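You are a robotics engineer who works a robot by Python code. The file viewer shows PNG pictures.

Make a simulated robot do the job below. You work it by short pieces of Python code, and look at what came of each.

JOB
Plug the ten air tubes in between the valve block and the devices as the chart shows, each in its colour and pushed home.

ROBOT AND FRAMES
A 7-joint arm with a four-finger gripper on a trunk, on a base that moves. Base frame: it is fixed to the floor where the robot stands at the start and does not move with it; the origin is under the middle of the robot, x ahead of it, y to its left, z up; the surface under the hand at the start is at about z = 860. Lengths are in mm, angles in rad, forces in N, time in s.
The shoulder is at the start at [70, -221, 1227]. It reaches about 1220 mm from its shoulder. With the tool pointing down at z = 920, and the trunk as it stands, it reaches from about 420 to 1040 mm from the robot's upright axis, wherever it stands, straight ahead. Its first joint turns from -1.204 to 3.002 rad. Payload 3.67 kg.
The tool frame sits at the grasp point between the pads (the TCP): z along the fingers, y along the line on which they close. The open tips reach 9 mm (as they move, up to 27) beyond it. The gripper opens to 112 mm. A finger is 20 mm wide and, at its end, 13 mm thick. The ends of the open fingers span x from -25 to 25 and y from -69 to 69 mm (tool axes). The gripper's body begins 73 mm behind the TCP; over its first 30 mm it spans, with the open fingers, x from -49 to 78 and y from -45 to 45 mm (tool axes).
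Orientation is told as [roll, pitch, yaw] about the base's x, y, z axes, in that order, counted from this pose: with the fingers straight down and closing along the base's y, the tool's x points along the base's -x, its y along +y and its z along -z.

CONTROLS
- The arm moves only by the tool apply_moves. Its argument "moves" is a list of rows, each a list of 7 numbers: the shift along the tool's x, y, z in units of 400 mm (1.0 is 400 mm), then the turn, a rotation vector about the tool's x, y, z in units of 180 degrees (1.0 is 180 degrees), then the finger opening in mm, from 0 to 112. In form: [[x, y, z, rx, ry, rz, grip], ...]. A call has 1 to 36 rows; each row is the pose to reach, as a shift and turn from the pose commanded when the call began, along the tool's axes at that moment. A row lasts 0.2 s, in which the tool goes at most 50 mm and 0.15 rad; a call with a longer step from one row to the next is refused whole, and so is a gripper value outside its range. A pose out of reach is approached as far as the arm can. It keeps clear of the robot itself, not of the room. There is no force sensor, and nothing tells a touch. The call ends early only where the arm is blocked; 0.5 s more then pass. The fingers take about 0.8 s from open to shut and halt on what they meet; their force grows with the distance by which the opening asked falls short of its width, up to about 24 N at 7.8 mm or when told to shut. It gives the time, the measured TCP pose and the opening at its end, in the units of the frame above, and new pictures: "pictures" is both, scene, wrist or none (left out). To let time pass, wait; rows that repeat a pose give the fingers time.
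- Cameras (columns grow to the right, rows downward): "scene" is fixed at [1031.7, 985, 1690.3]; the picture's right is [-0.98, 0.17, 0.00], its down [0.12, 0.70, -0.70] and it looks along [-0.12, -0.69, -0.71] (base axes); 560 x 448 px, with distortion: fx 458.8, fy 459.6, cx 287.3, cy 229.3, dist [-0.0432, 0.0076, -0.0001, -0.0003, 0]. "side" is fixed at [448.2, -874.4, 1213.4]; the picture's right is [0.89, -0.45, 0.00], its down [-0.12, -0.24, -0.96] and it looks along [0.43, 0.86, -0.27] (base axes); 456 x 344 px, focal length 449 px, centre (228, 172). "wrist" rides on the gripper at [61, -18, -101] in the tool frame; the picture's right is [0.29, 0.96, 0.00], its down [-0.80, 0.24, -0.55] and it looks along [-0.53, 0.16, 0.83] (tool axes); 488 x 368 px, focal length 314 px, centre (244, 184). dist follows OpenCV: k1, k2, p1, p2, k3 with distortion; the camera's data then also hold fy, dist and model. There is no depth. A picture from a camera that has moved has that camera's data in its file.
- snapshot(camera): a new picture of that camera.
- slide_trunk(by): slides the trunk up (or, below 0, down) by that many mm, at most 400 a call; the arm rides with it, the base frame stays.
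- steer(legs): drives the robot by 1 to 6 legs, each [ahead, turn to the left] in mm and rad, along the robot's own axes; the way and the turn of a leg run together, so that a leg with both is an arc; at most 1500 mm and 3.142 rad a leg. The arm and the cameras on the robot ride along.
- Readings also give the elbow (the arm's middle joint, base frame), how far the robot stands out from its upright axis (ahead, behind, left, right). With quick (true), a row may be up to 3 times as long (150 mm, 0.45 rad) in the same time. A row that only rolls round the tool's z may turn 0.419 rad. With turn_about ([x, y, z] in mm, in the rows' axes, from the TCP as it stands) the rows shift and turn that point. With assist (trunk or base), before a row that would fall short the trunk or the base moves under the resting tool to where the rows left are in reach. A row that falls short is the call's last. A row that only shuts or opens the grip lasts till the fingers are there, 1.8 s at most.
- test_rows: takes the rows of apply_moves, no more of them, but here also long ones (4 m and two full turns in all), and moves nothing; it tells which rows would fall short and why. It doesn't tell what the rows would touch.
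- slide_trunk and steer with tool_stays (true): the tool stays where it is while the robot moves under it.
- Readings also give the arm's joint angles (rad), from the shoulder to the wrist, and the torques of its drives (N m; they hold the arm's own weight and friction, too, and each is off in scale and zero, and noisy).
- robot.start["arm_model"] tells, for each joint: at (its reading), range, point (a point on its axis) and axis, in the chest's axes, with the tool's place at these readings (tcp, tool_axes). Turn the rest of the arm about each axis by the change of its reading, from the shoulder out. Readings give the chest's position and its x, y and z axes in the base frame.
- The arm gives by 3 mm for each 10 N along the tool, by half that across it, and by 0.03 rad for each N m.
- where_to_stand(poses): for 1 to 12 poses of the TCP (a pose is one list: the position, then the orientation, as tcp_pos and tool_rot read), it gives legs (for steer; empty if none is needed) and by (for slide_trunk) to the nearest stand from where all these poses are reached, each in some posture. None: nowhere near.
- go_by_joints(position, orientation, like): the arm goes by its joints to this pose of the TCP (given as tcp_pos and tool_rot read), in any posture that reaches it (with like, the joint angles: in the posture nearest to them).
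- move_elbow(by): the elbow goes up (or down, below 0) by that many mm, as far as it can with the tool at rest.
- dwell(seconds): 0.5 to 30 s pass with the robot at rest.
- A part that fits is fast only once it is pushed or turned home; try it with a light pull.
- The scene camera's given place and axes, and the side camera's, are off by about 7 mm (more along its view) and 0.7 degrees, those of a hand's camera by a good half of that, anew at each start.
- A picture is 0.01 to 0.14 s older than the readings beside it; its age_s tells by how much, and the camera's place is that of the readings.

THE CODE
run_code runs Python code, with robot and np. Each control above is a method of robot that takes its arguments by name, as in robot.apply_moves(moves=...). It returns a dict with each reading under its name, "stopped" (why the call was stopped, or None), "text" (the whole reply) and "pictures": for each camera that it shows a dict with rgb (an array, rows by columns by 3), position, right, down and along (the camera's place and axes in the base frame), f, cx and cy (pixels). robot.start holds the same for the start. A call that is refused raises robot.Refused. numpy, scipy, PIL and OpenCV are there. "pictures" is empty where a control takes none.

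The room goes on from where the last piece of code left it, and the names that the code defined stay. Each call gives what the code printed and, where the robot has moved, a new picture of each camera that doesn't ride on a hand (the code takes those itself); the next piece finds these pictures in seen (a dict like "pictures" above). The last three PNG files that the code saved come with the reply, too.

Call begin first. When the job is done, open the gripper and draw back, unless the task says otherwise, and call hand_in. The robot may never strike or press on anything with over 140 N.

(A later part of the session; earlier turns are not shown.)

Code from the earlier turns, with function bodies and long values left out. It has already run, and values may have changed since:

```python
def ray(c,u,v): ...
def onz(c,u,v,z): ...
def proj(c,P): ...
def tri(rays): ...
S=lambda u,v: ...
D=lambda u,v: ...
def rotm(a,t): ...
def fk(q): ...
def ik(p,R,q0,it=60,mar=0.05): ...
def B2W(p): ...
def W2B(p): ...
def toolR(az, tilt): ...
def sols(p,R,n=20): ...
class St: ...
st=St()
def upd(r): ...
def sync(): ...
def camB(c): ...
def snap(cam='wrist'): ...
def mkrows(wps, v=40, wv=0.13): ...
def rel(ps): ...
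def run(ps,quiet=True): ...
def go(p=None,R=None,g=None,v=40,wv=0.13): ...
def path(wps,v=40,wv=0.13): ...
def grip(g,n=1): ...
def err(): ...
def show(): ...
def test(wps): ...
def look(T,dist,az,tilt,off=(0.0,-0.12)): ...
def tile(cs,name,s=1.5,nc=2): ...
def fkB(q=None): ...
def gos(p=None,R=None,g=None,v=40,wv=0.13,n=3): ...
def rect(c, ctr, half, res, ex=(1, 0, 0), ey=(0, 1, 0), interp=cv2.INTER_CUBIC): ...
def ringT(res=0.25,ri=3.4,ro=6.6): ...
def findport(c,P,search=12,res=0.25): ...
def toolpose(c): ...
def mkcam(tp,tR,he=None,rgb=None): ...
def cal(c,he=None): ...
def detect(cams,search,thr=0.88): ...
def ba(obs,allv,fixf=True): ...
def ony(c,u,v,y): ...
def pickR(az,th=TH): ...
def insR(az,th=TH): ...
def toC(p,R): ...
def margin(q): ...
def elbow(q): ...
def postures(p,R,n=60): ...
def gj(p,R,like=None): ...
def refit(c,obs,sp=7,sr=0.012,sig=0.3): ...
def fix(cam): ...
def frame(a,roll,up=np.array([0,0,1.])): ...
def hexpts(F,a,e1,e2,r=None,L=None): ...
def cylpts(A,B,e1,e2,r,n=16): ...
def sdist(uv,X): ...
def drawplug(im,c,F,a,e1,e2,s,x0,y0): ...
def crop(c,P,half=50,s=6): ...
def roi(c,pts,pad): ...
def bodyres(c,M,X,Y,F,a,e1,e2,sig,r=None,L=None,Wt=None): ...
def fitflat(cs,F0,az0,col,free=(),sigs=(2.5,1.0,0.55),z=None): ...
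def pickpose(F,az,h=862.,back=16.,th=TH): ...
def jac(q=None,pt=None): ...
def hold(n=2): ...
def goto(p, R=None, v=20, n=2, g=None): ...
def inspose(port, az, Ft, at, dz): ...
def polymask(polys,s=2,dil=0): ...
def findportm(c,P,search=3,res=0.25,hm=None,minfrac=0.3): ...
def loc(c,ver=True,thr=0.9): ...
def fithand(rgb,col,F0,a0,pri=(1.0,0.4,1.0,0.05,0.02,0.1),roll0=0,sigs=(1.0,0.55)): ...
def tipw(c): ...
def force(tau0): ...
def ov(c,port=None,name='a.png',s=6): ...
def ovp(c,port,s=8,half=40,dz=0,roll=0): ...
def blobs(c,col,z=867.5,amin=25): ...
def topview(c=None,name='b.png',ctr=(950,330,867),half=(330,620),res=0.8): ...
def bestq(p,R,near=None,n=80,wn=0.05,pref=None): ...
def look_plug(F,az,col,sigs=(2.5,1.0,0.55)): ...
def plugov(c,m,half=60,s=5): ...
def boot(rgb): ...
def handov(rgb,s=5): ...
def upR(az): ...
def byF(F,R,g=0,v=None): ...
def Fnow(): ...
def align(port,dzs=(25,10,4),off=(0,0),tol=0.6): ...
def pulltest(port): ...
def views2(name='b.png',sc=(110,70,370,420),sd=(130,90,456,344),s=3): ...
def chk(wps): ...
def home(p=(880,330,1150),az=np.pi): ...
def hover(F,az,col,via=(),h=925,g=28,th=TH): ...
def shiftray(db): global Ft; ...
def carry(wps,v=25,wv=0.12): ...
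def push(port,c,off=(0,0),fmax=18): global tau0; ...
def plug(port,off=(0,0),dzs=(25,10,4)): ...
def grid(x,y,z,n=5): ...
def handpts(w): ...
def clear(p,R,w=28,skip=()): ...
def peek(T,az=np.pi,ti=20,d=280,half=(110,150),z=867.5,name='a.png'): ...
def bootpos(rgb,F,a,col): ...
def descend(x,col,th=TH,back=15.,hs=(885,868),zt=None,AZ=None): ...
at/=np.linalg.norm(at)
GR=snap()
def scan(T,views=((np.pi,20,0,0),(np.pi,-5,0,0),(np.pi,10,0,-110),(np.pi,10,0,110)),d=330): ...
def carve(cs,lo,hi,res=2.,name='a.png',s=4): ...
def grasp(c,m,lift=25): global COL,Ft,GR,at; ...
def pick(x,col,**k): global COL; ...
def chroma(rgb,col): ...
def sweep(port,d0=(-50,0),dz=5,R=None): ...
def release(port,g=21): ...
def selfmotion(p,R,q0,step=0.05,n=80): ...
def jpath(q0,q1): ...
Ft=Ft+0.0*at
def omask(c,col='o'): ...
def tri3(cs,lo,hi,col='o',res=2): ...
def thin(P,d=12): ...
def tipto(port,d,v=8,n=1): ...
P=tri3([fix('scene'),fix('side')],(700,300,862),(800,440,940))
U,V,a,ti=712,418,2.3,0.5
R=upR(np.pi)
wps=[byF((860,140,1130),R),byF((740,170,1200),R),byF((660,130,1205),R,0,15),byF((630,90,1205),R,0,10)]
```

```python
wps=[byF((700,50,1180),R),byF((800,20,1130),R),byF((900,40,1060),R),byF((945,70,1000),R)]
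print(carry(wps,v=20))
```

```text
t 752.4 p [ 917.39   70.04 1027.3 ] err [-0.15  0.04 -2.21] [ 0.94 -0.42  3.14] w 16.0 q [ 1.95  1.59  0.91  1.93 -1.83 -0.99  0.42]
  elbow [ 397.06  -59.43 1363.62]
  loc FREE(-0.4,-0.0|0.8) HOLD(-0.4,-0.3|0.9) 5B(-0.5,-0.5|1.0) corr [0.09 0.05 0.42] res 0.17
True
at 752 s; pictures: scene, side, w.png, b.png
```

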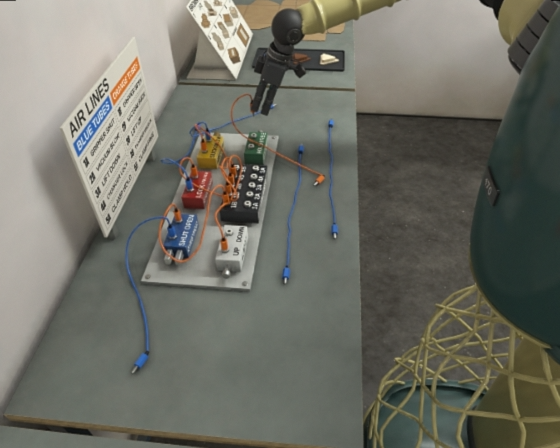

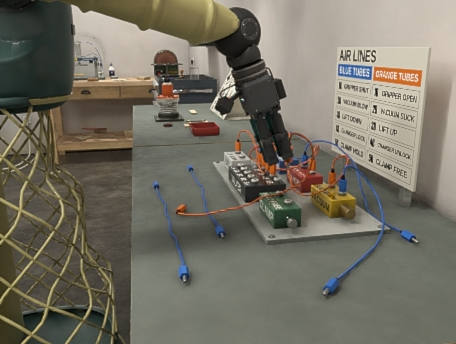

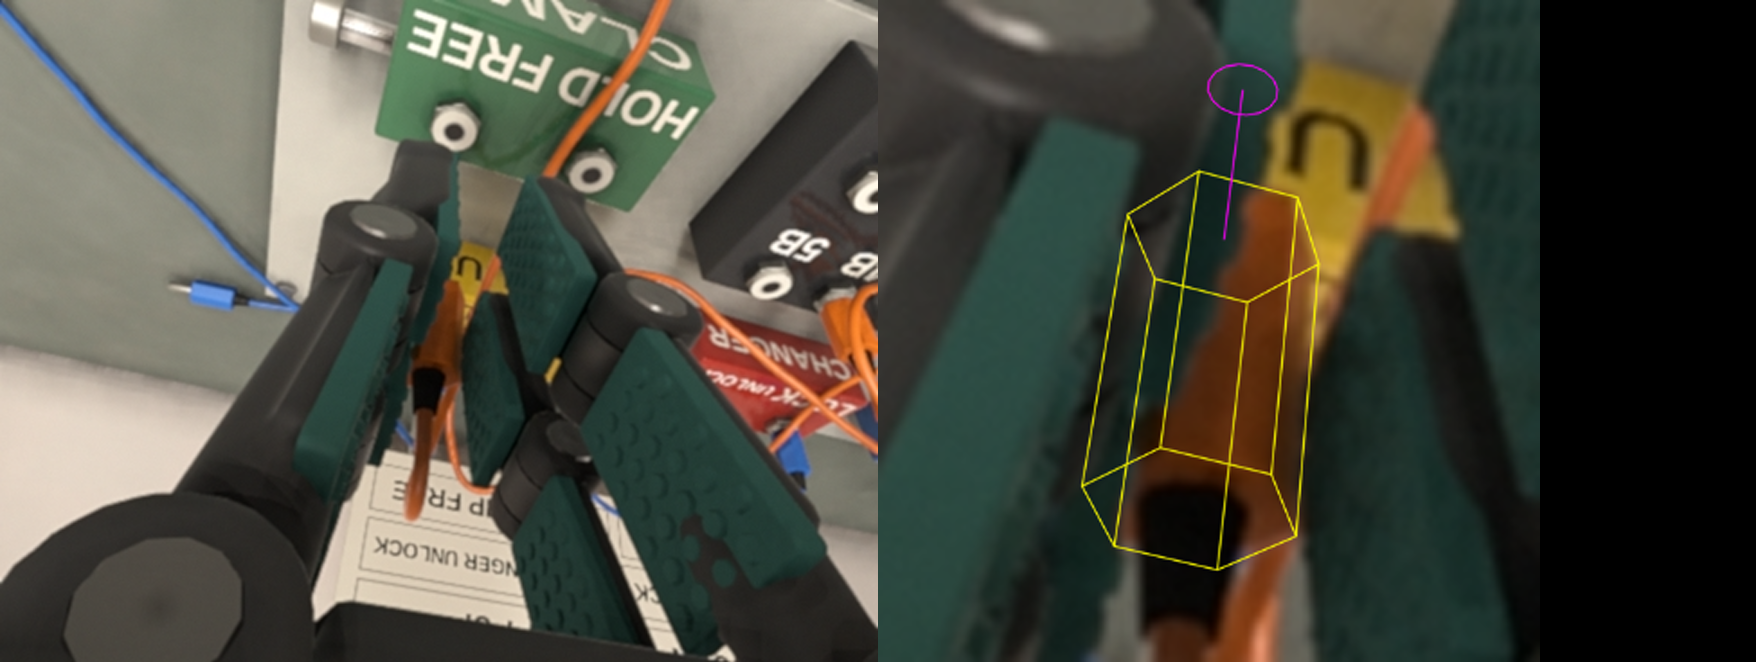

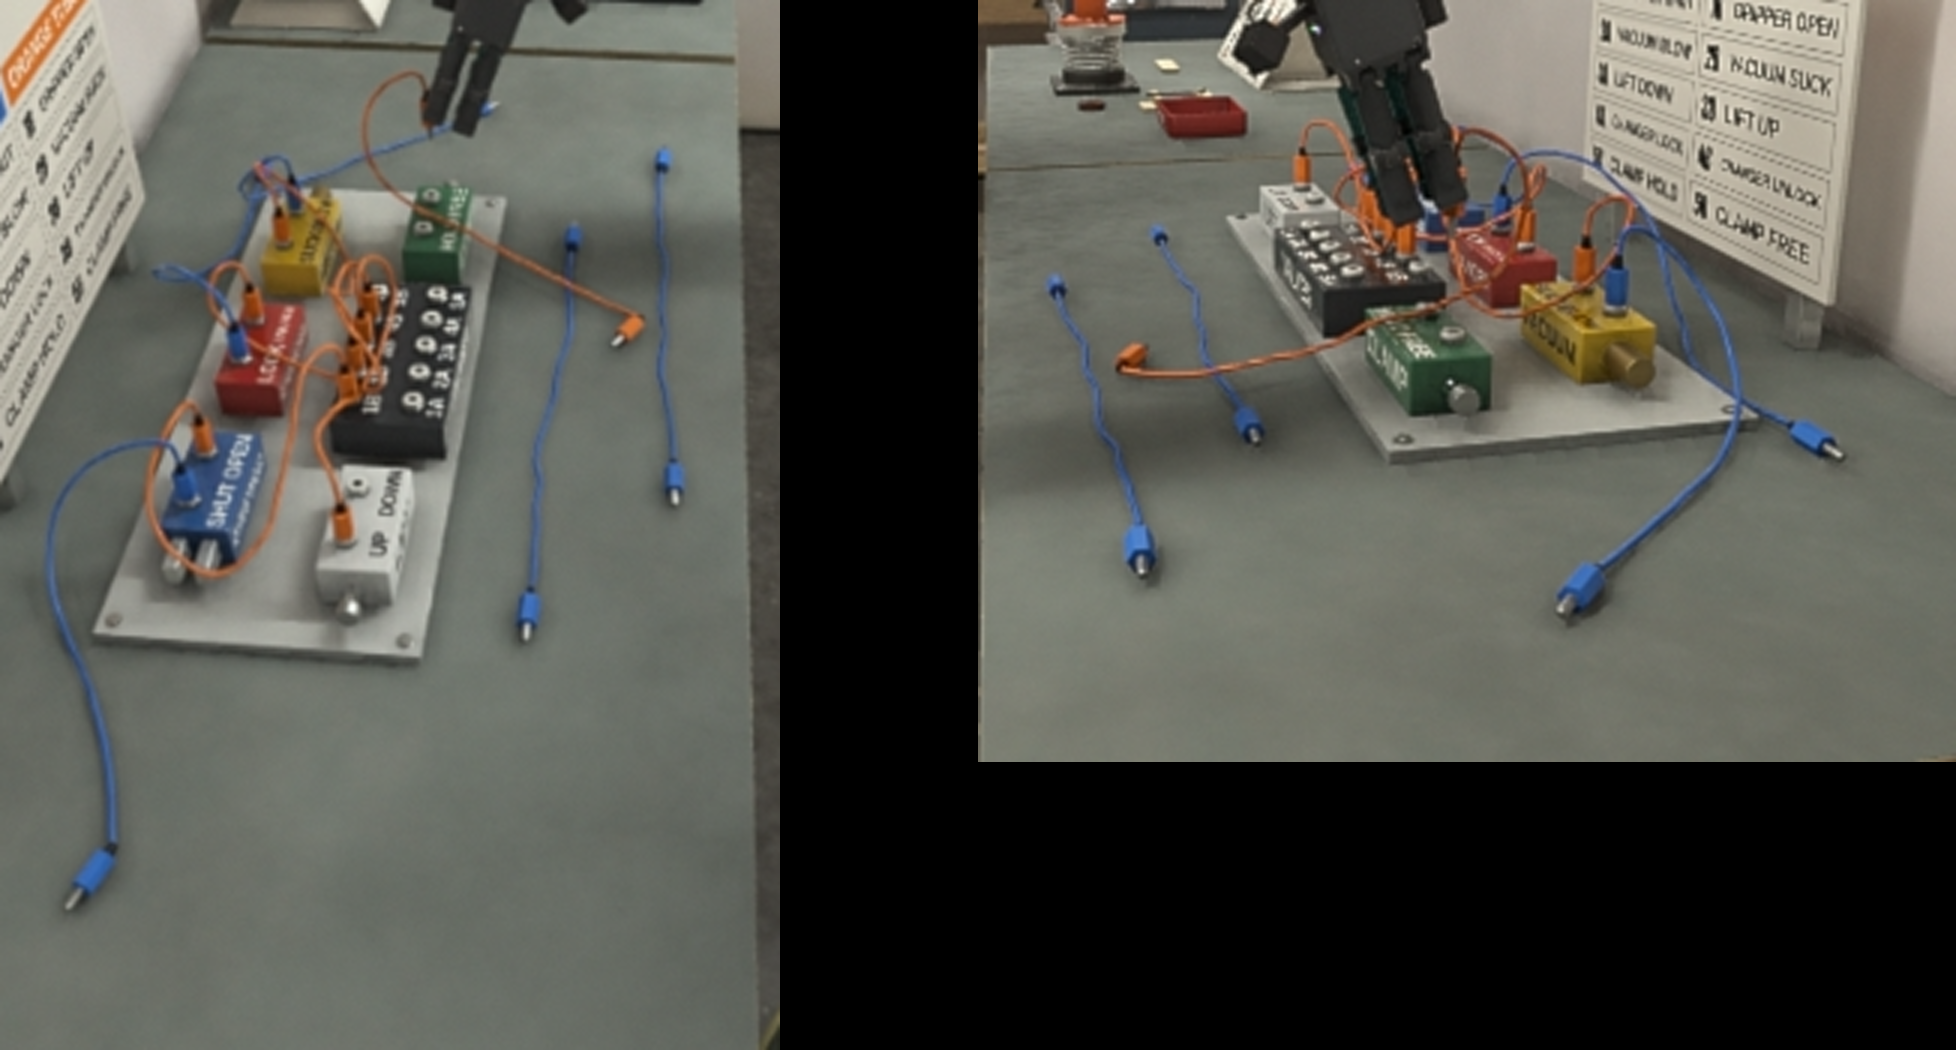

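```python
wps=[byF((850,110,1130),R),byF((740,190,1230),R),byF((705,300,1265),R,0,15),byF((705,340,1270),R,0,10),byF((705,270,1240),R,0,12),byF((705,170,1205),R,0,12)]
print(carry(wps,v=20))
```

```text
TEST: would fall short: row 6, 7, 8, 9, 10, 11, 12, 13, 14, 15, 16, 17, 18, 19, 20, 21, 22, 23, 24, 25, 26, 27, 28, 29, 30, 31, 32, 33, 34 (row 6: joint 4 at its end (1 is at the shoulder); short by 12.0 mm and 0.0 rad; the last pose is in reach with the trunk moved by -50.0 mm; with assist the robot looks for a place from which the rows are in reach)
False
at 752 s; pictures: scene, side
```

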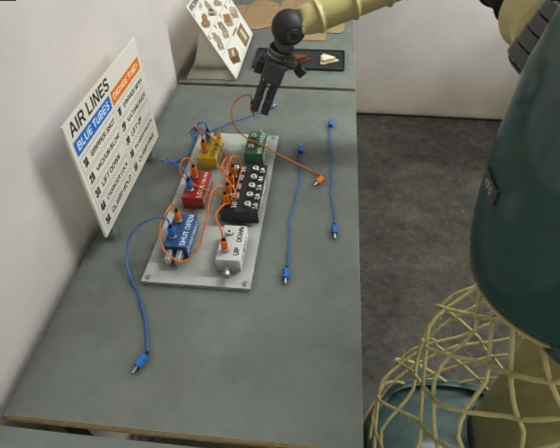

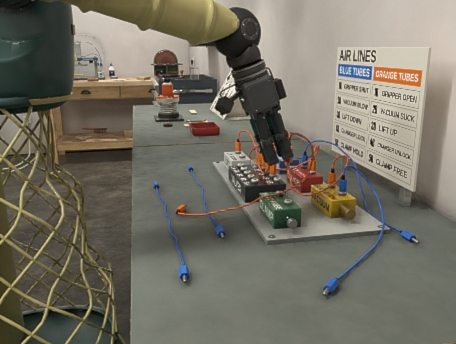

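```python
wps=[byF((850,110,1130),R),byF((760,220,1250),toolR(2.8,0.25)),byF((715,310,1300),toolR(2.6,0.5),0,15),byF((712,370,1305),toolR(2.6,0.5),0,10),byF((712,300,1280),toolR(2.6,0.5),0,10),byF((706,200,1228),toolR(2.9,0.15),0,12)]
print(carry(wps,v=20))
```

```text
t 764.8 p [ 695.34  203.53 1267.3 ] err [-0.79  1.09  0.29] [-2.64  1.68  2.84] w 16.0 q [ 2.26  1.73  1.19  2.34 -1.3  -1.95  0.94]
  elbow [ 345.07  -59.35 1344.33]
  loc  corr [0. 0. 0.] res 0.00
True
at 765 s; pictures: scene, side, w.png, b.png
```

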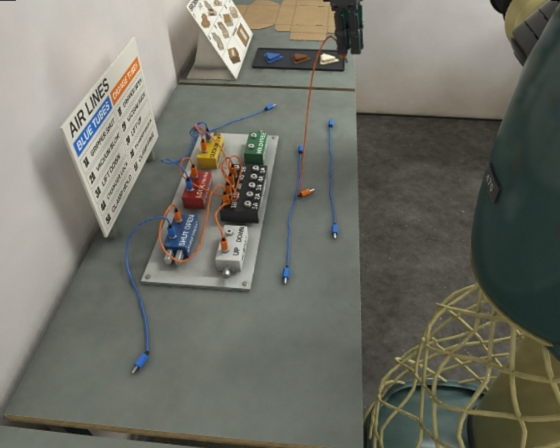

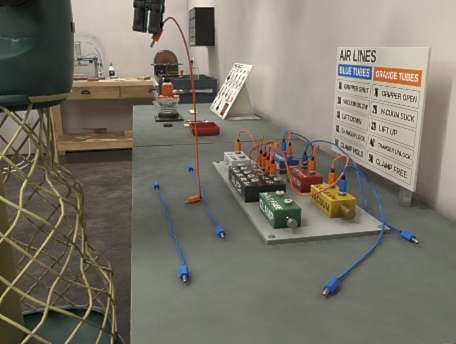

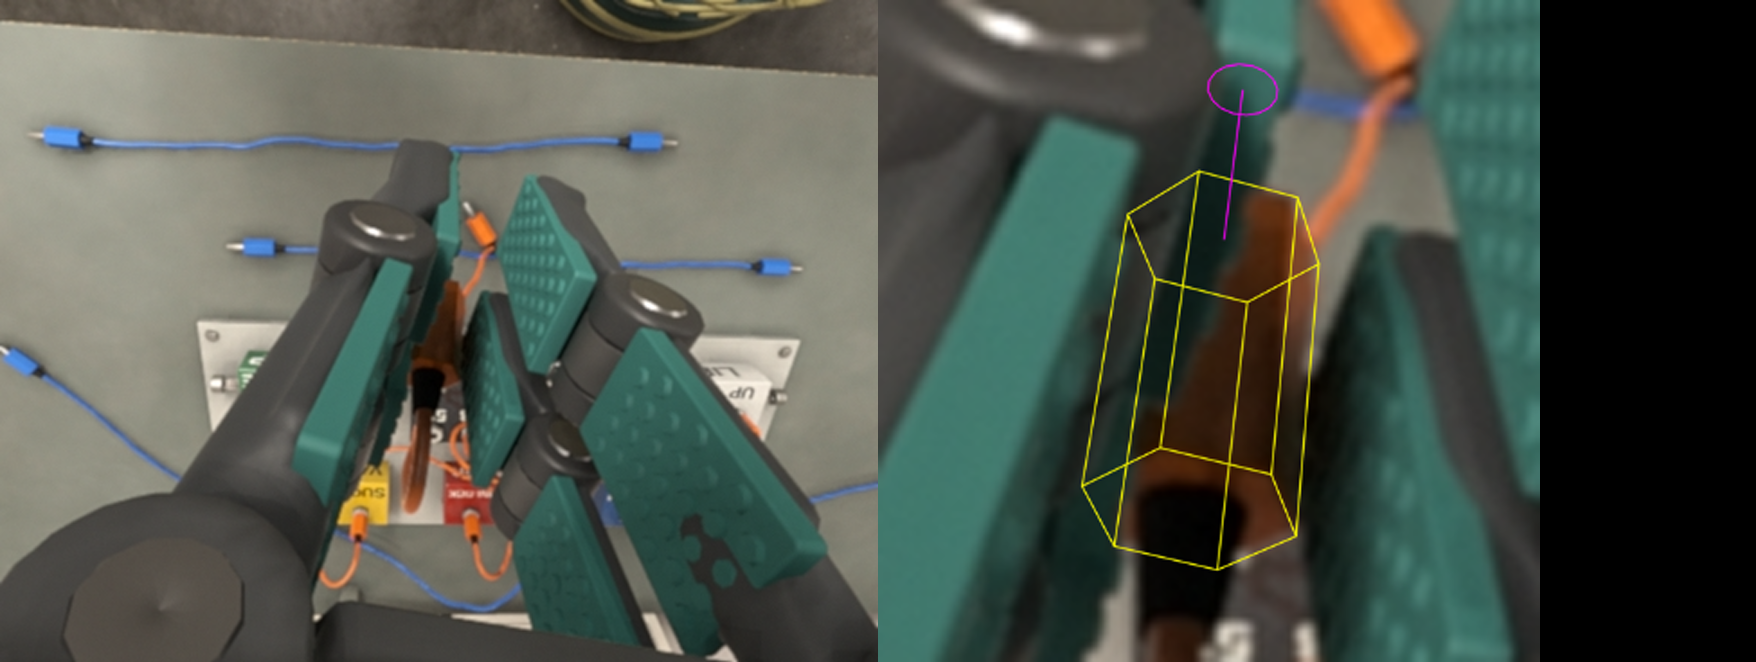

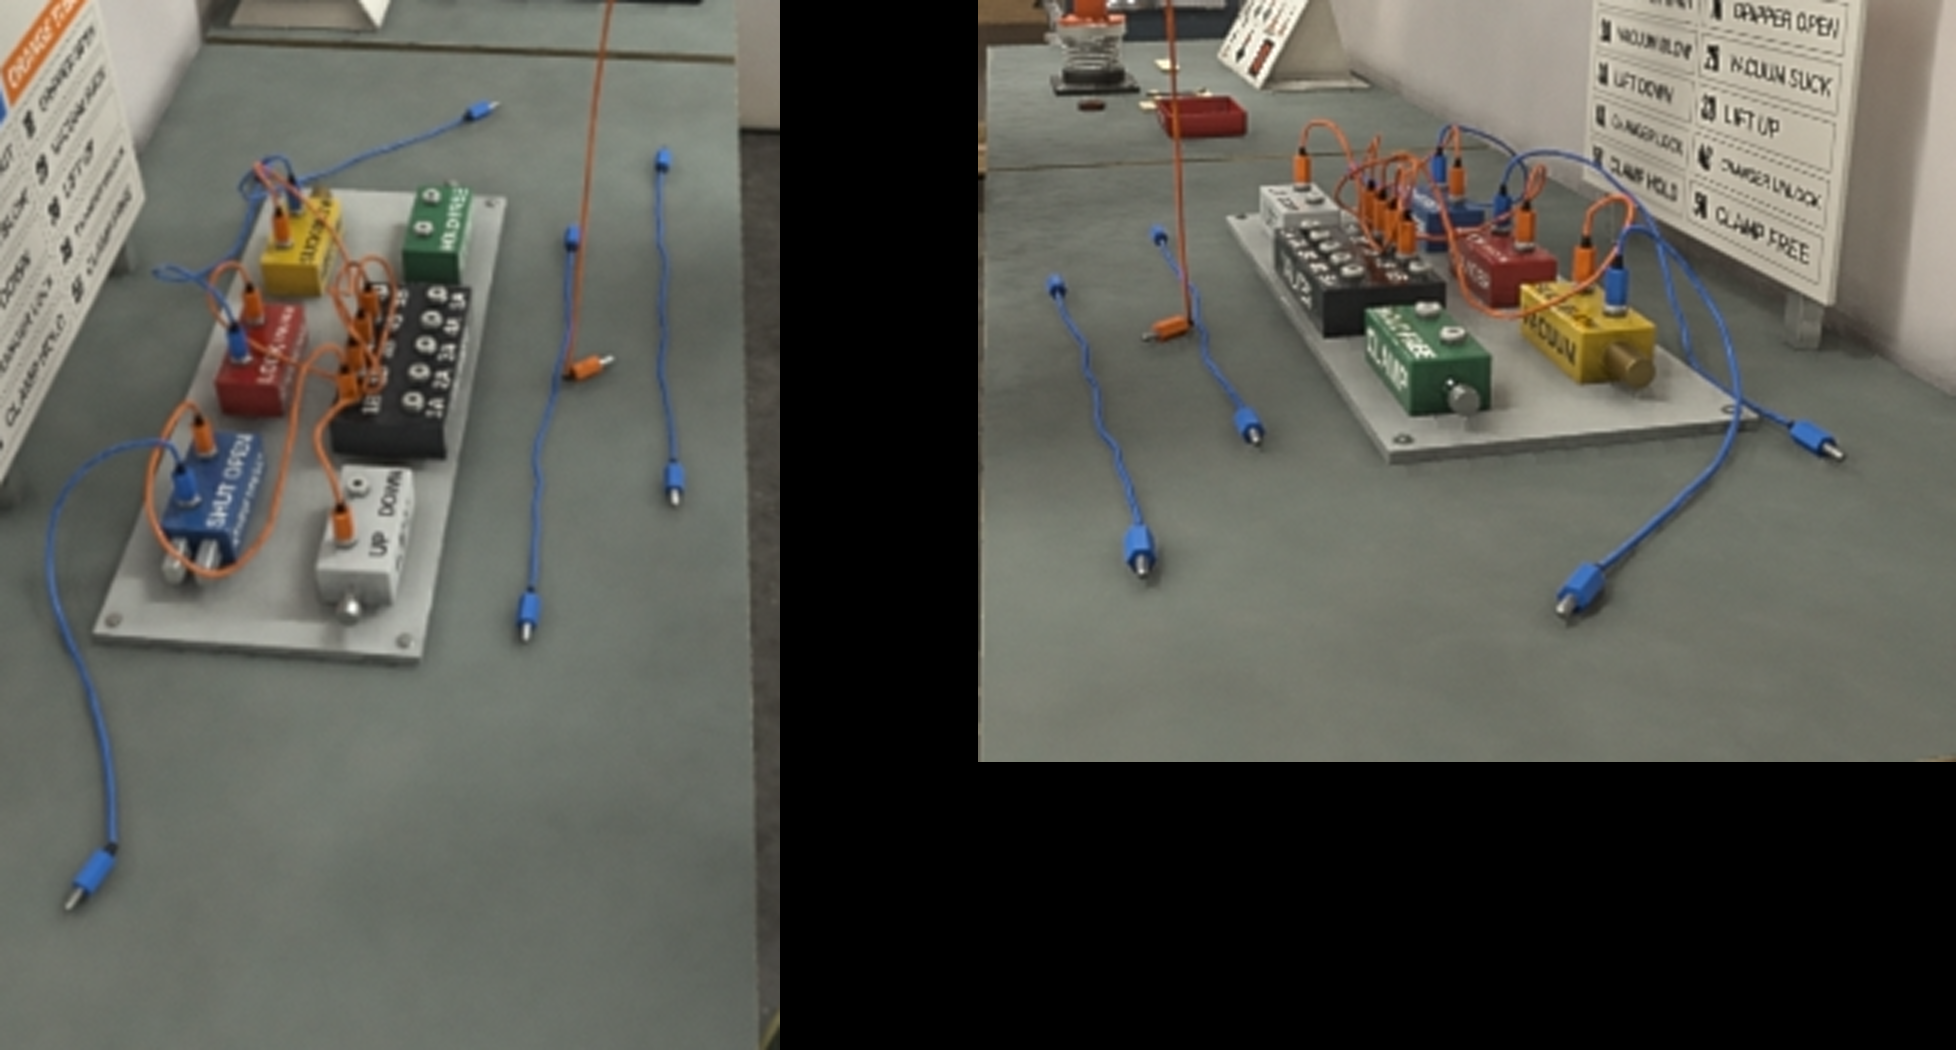

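```python
Rh=toolR(2.3,0.55)
wps=[byF((705,290,1300),toolR(2.6,0.5),0,12),byF((705,330,1345),Rh,0,10),byF((700,410,1345),Rh,0,8)]
print(chk(wps));path(wps,v=12,wv=0.08);hold(8)
for k in range(3):
    P=tri3([fix('scene'),fix('side')],(680,280,862),(820,440,945));print(P.mean(0).round(),P[:,2].min());hold(1)
views2()
```

```text
True
[745. 356. 930.] 910.0
[745. 354. 931.] 910.0
[744. 351. 931.] 910.0
at 773 s; pictures: scene, side, b.png
```

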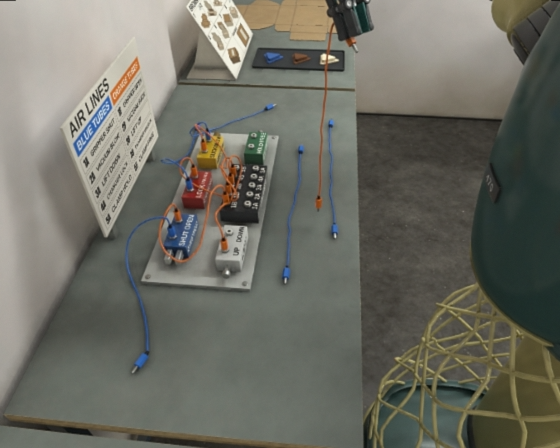

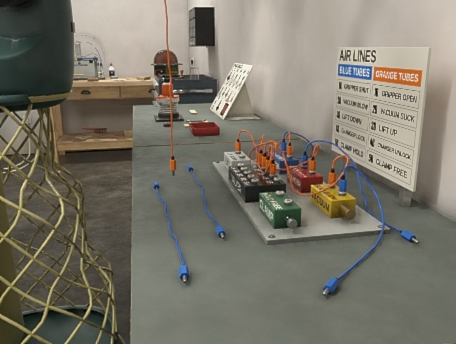

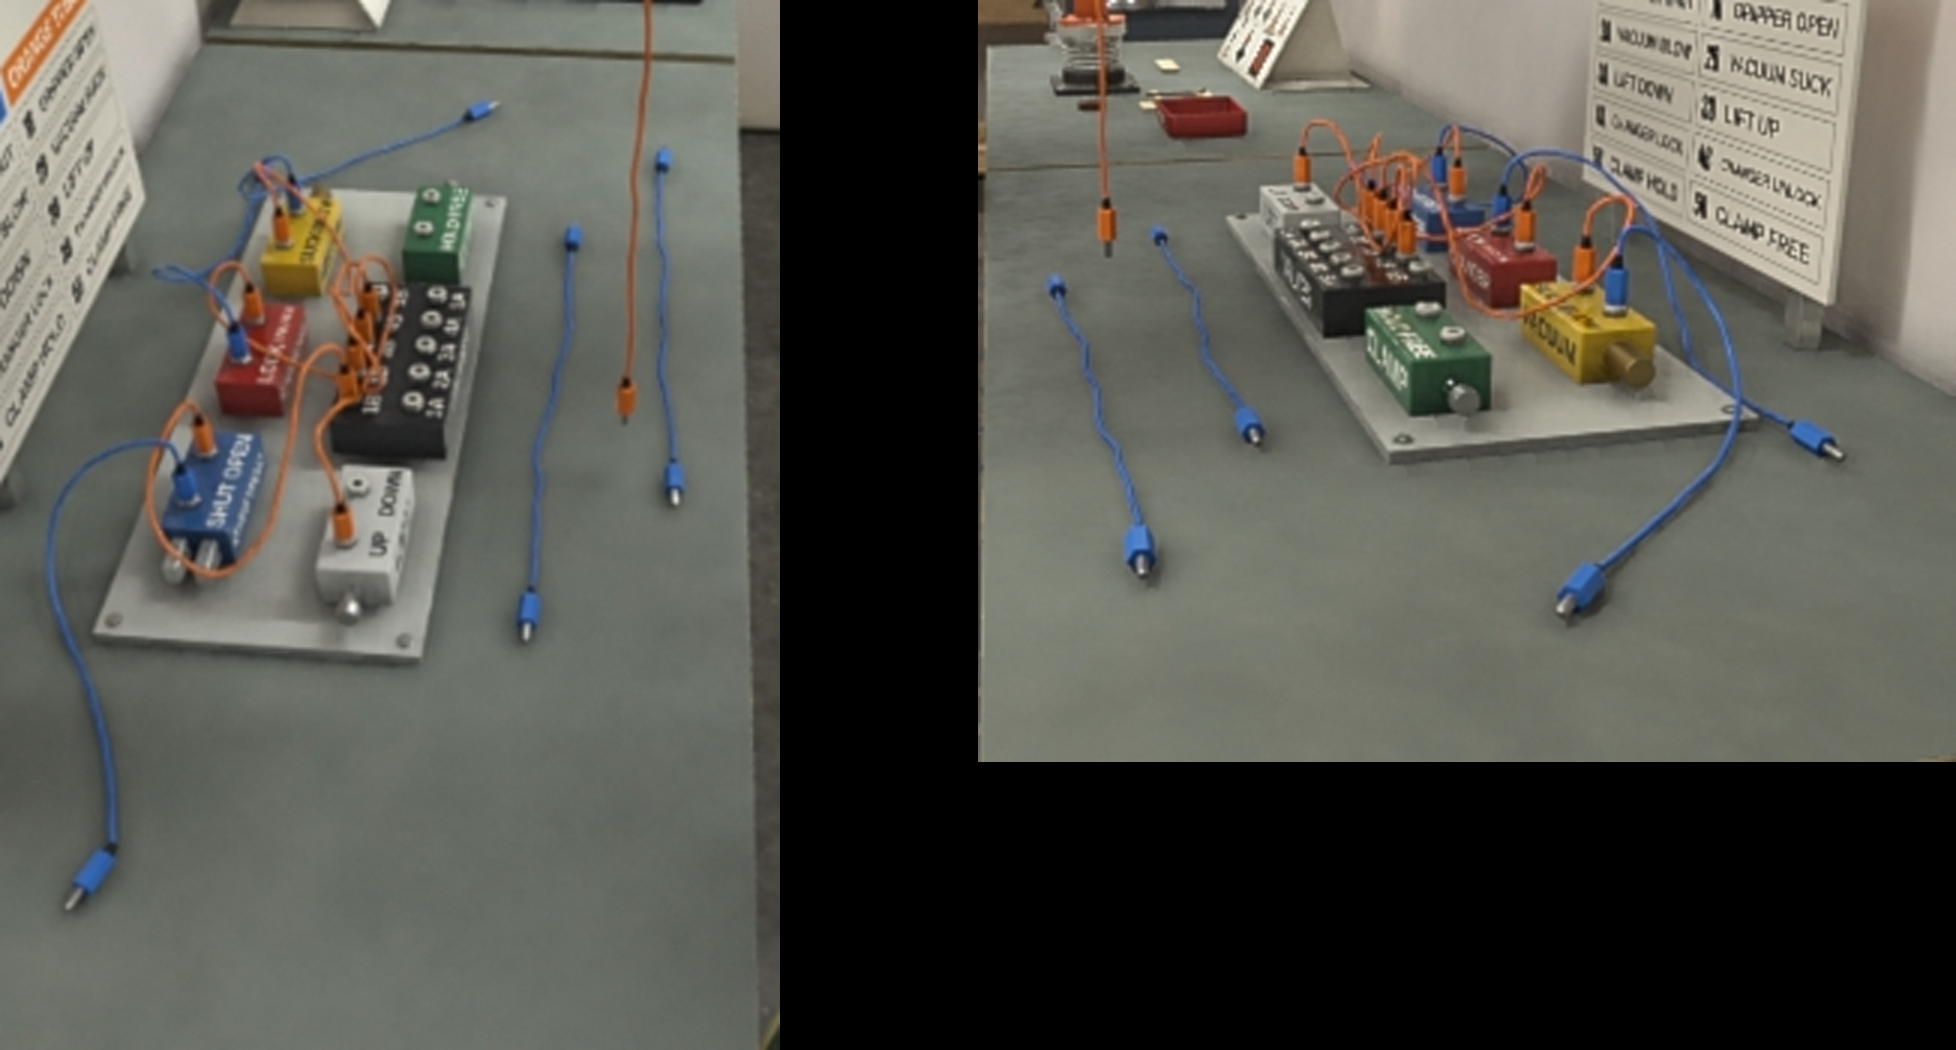

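```python
wps=[byF((705,400,1311),Rh,0,8),byF((706,360,1292),Rh,0,8),byF((708,290,1250),Rh,0,10),byF((712,200,1205),toolR(2.5,0.3),0,12),byF((780,140,1130),upR(2.9)),byF((880,100,1050),R),byF((945,70,1000),R)]
print(carry(wps,v=20))
```

```text
t 784.8 p [ 915.83   70.45 1027.3 ] err [-1.71  0.45 -2.21] [ 0.94  1.57 -0.86] w 16.0 q [ 2.1   1.59  0.74  1.93 -1.83 -0.98  0.43]
  elbow [ 397.91  -60.61 1371.21]
  loc FREE(-0.2,-0.4|0.7) HOLD(-0.2,-0.6|0.8) 5A(-0.1,-0.9|0.4) 5B(-0.3,-0.9|1.0) corr [-0.11  0.33  0.45] res 0.10
True
at 785 s; pictures: scene, side, w.png, b.png
```

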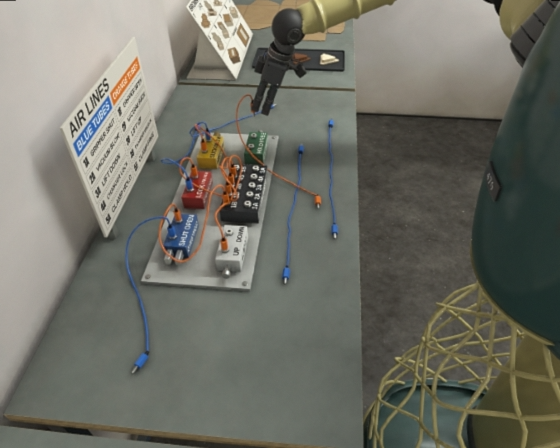

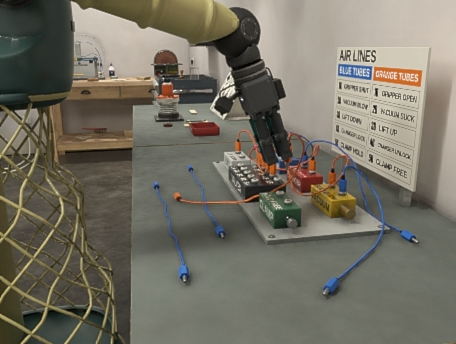

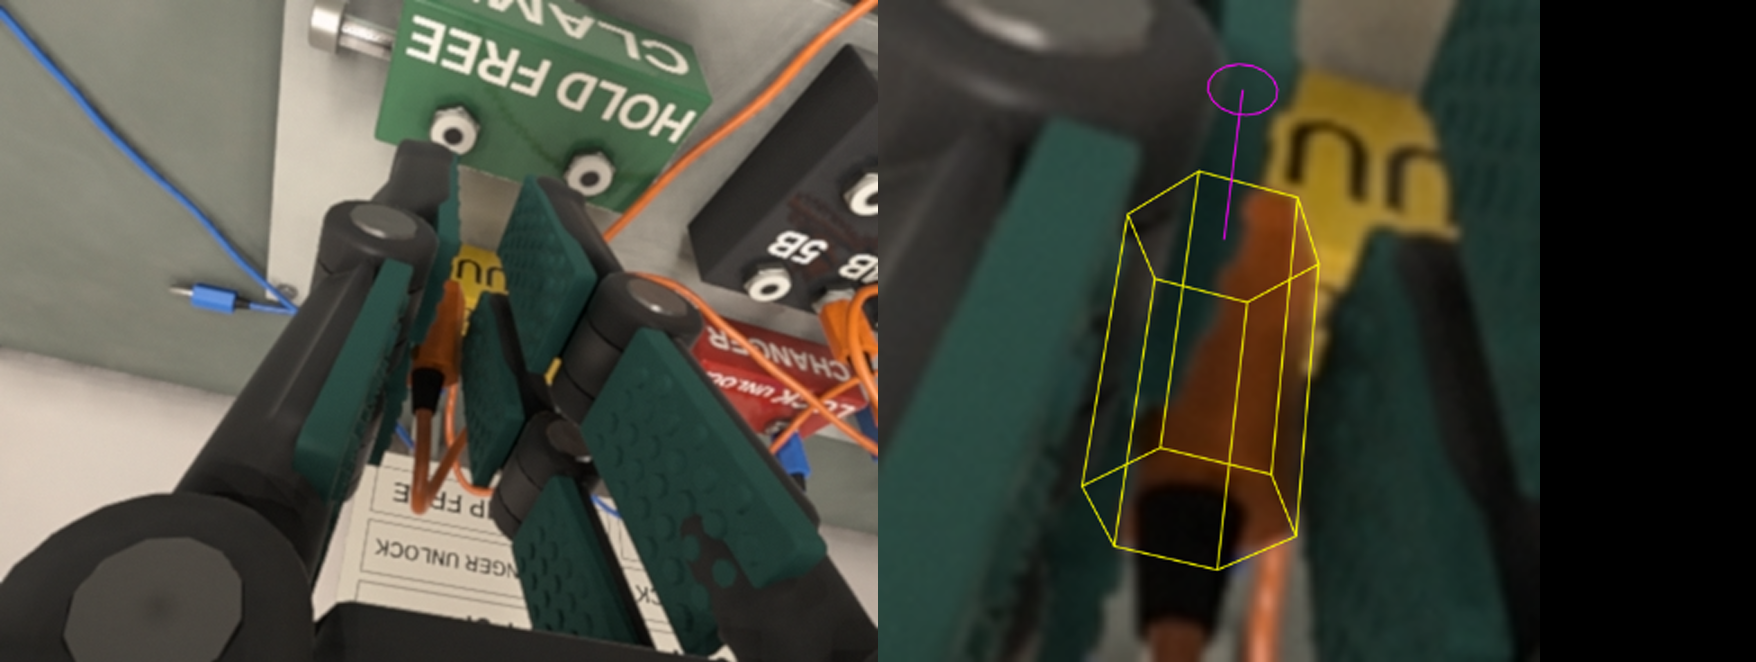

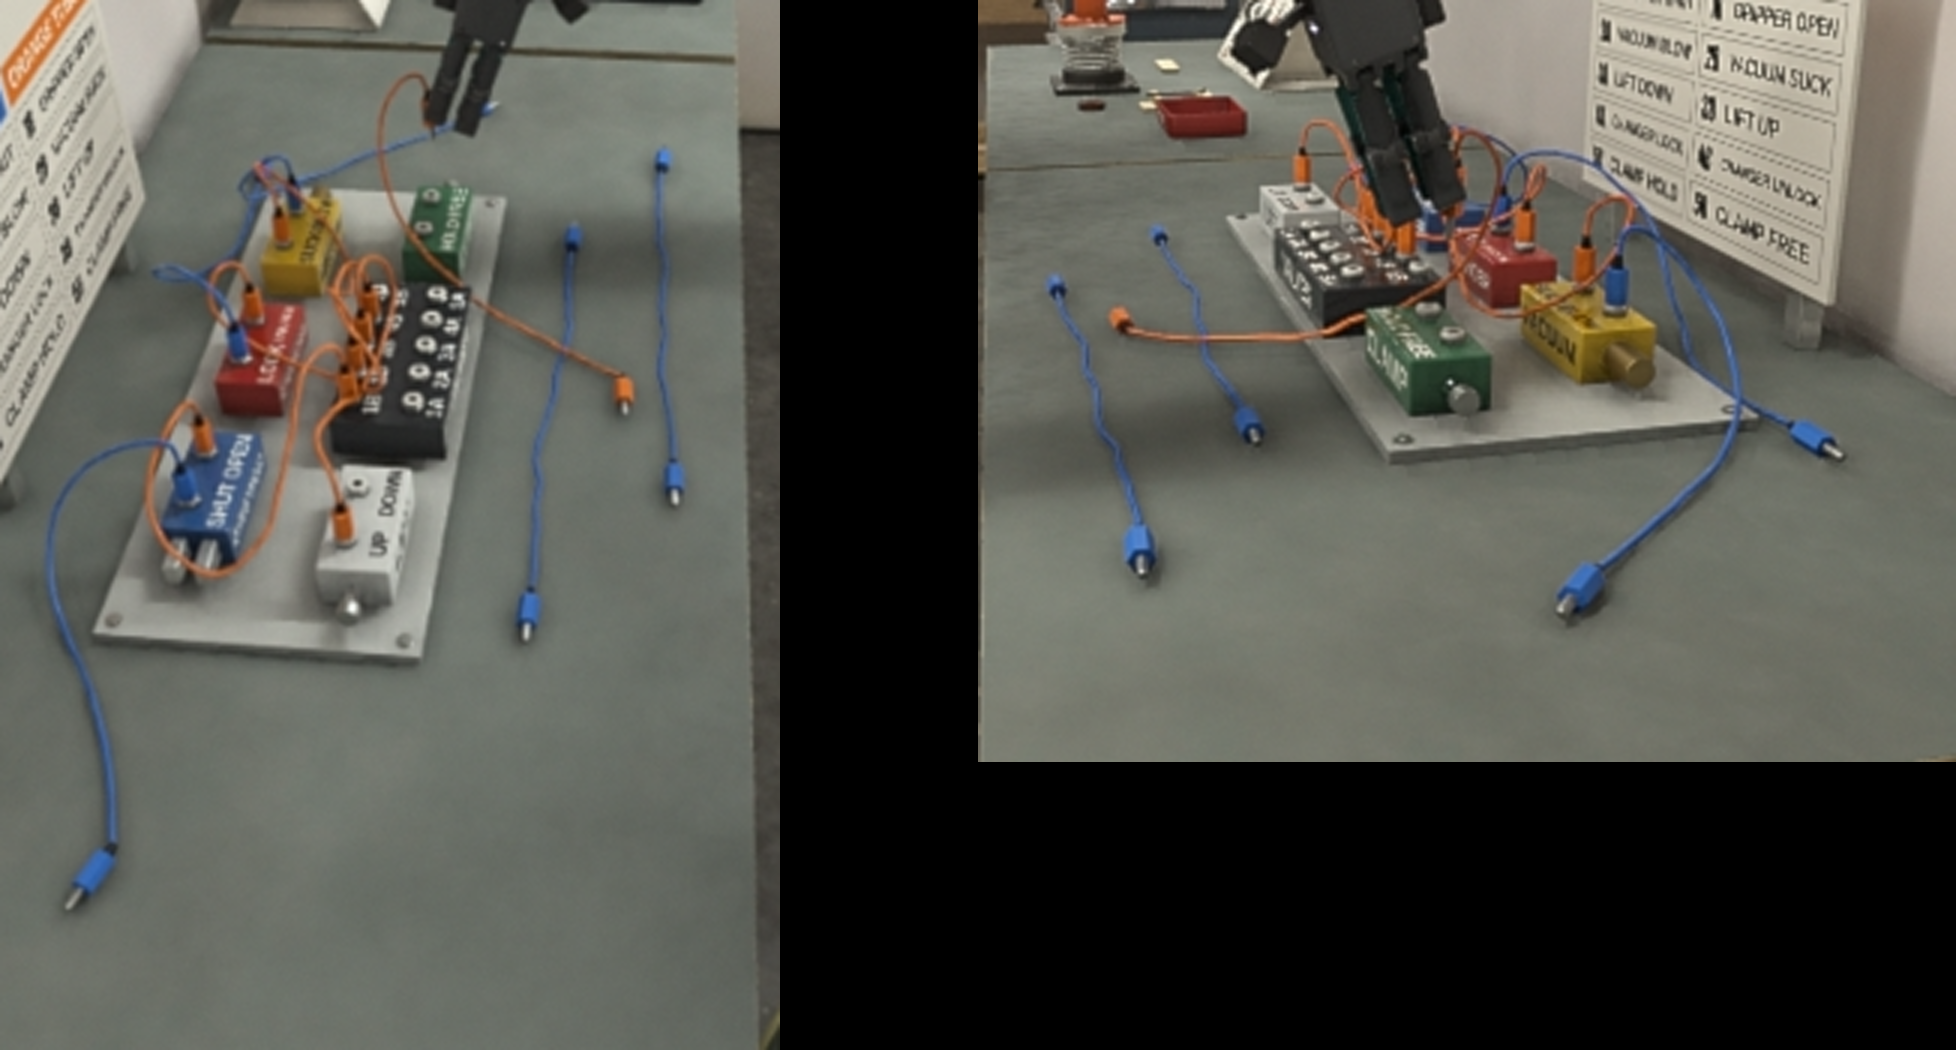

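```python
print(bootpos(snap()['rgb'],Ft,at,COL),GR['boot']);GR['w']=st.w
ok=plug('FREE');print(ok)
if ok: go(st.P+[-20,0,40],v=15);go(st.P+[-10,0,80],v=25)
views2()
```

```text
[26.5 35.9] [26.4 35.9]
  aligned [ 0.15 -0.09  4.2 ] ports seen 1 axis [-0.  0. -1.]
  push 2.3:-0 -0.7:0 -2.3:-0 -4.2:2 -5.1:5 -6.2:6 -9.0:4 -9.5:6 -10.5:8 -11.3:10 -11.9:12 -15.2:13 -16.5:14 end [ -0.02   0.36 -16.45] [-1.98 -1.42 14.11]
  pull -16.6:7 -16.4:0 -16.3:-3 -16.2:-7 end [ -0.41  -0.01 -16.19] HOLDS
True
at 805 s; pictures: scene, side, a.png, b.png
```

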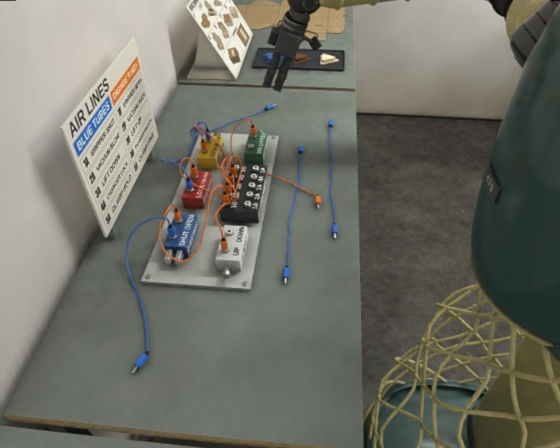

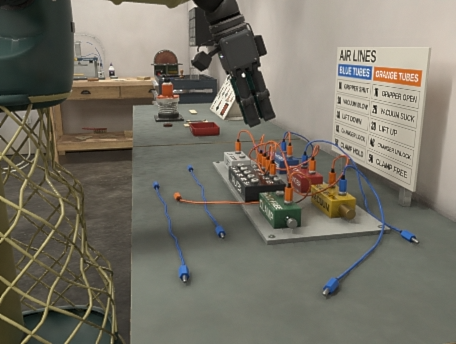

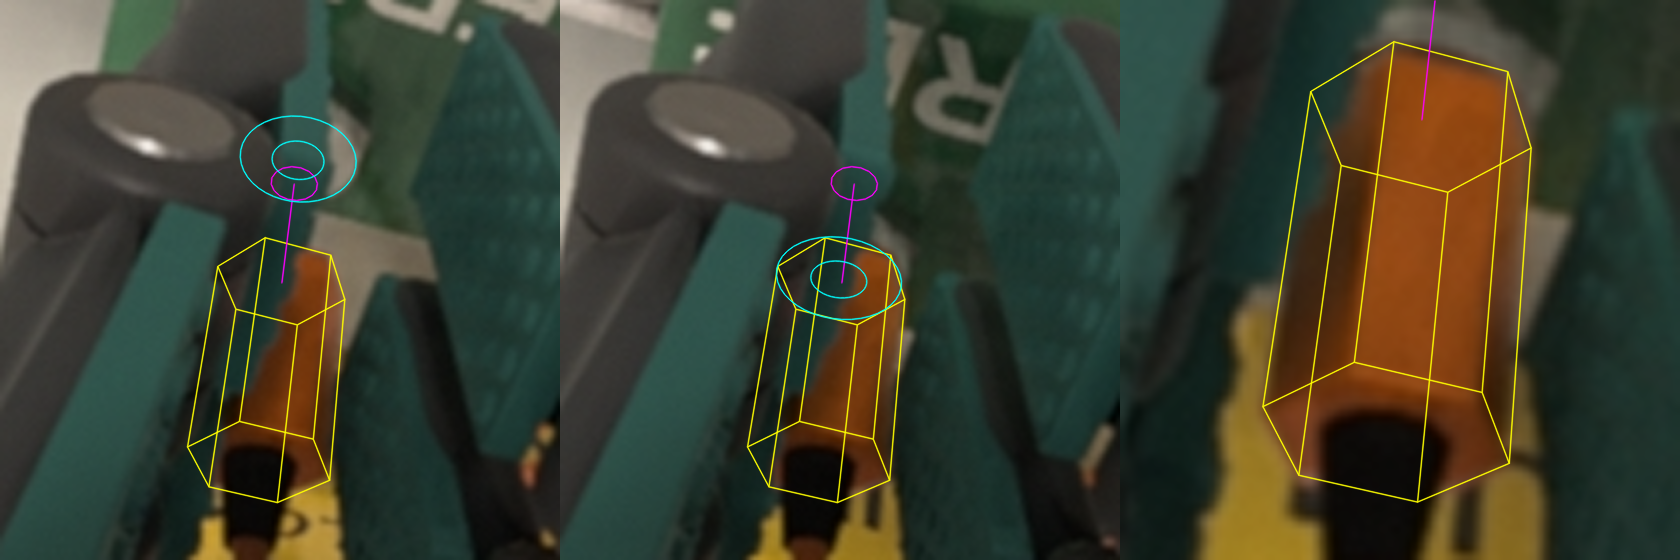

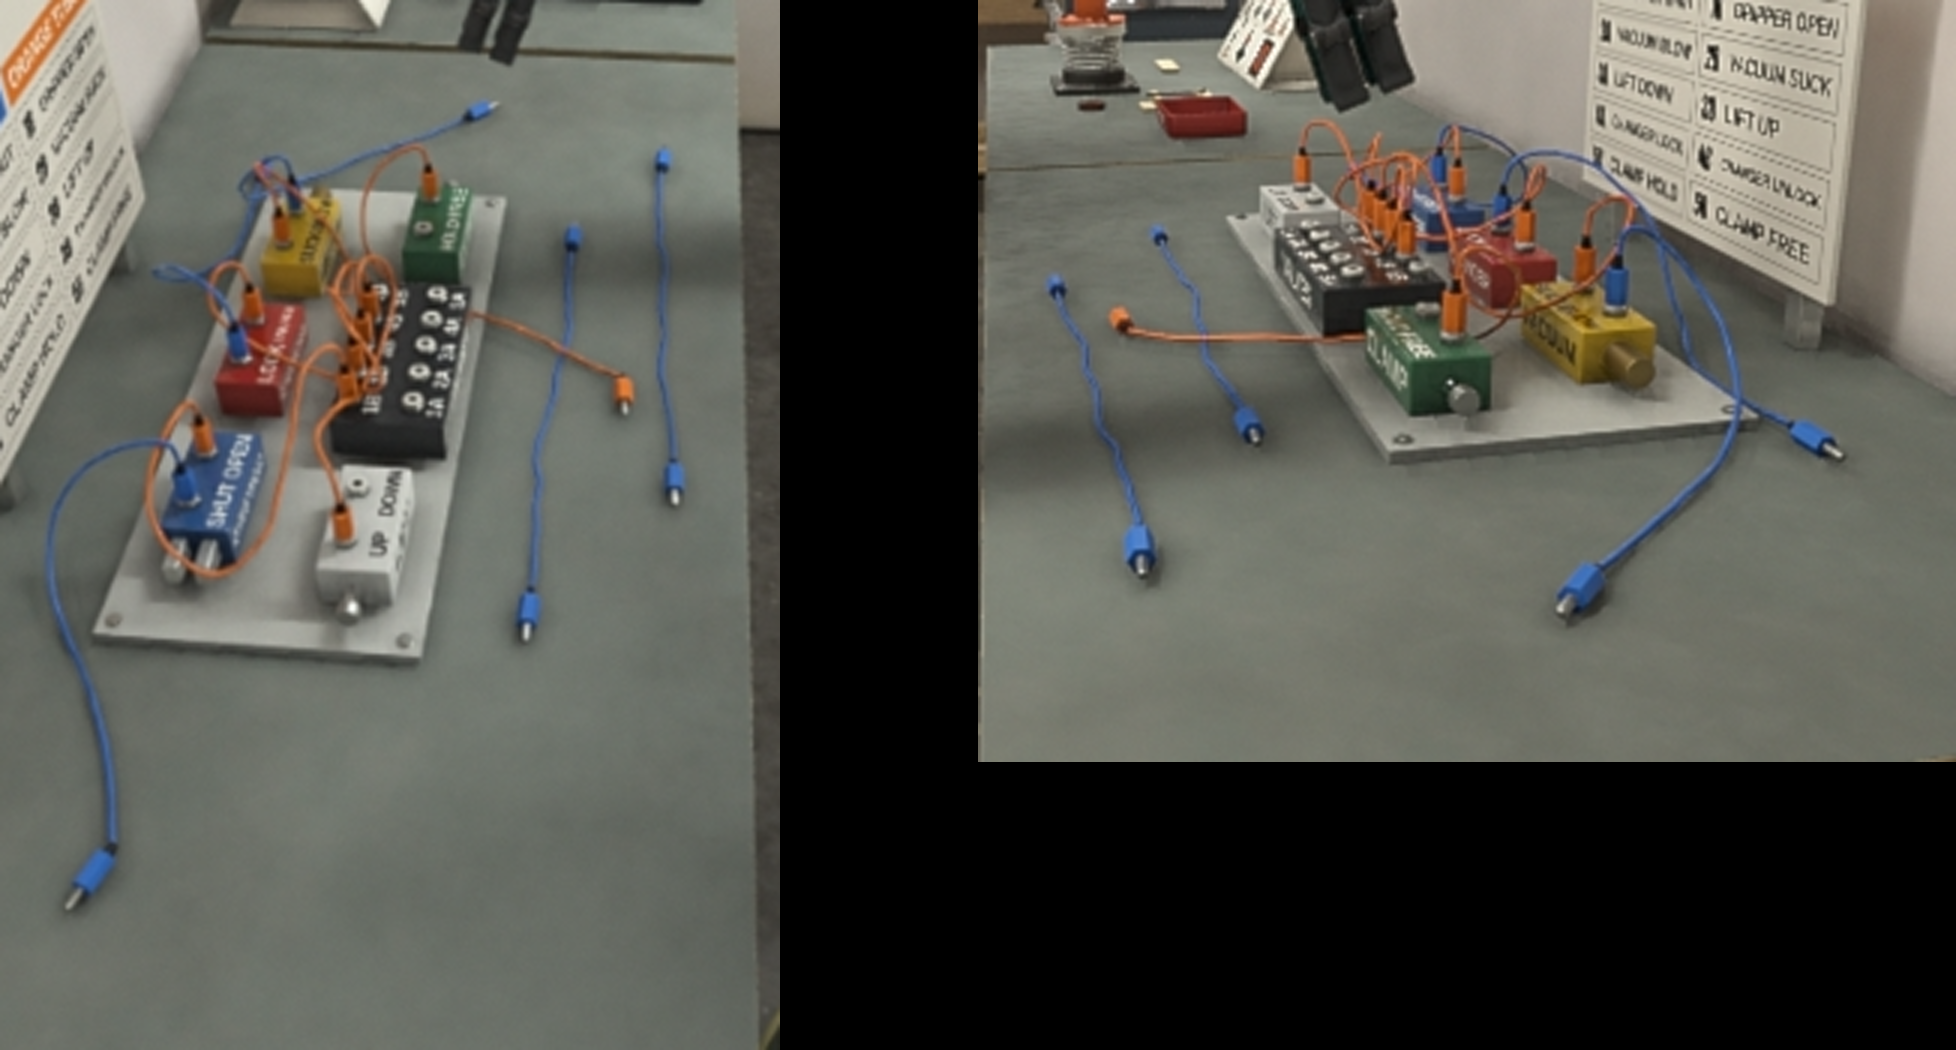

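```python
go(st.P+[-20,60,50],g=28,v=30);home((880,330,1150))
az=1.67
x=hover((745,296),az,'o',via=[((820,300,1100),toolR(2.2,0.45)),((760,260,1010),toolR(az,1.0))],g=28)
views2()
```

```text
t 818.3 p [747.78 266.17 957.  ] err [-0.14 -0.51  0.13] [-4.84  0.91  1.15] w 27.8 q [ 2.08  0.93 -0.2   1.84  0.46 -1.15  0.21]
  elbow [ 657.68   42.5  1502.02]
  hover fit [746.57 303.16   1.66] e 0.09
at 818 s; pictures: scene, side, w.png, b.png
```

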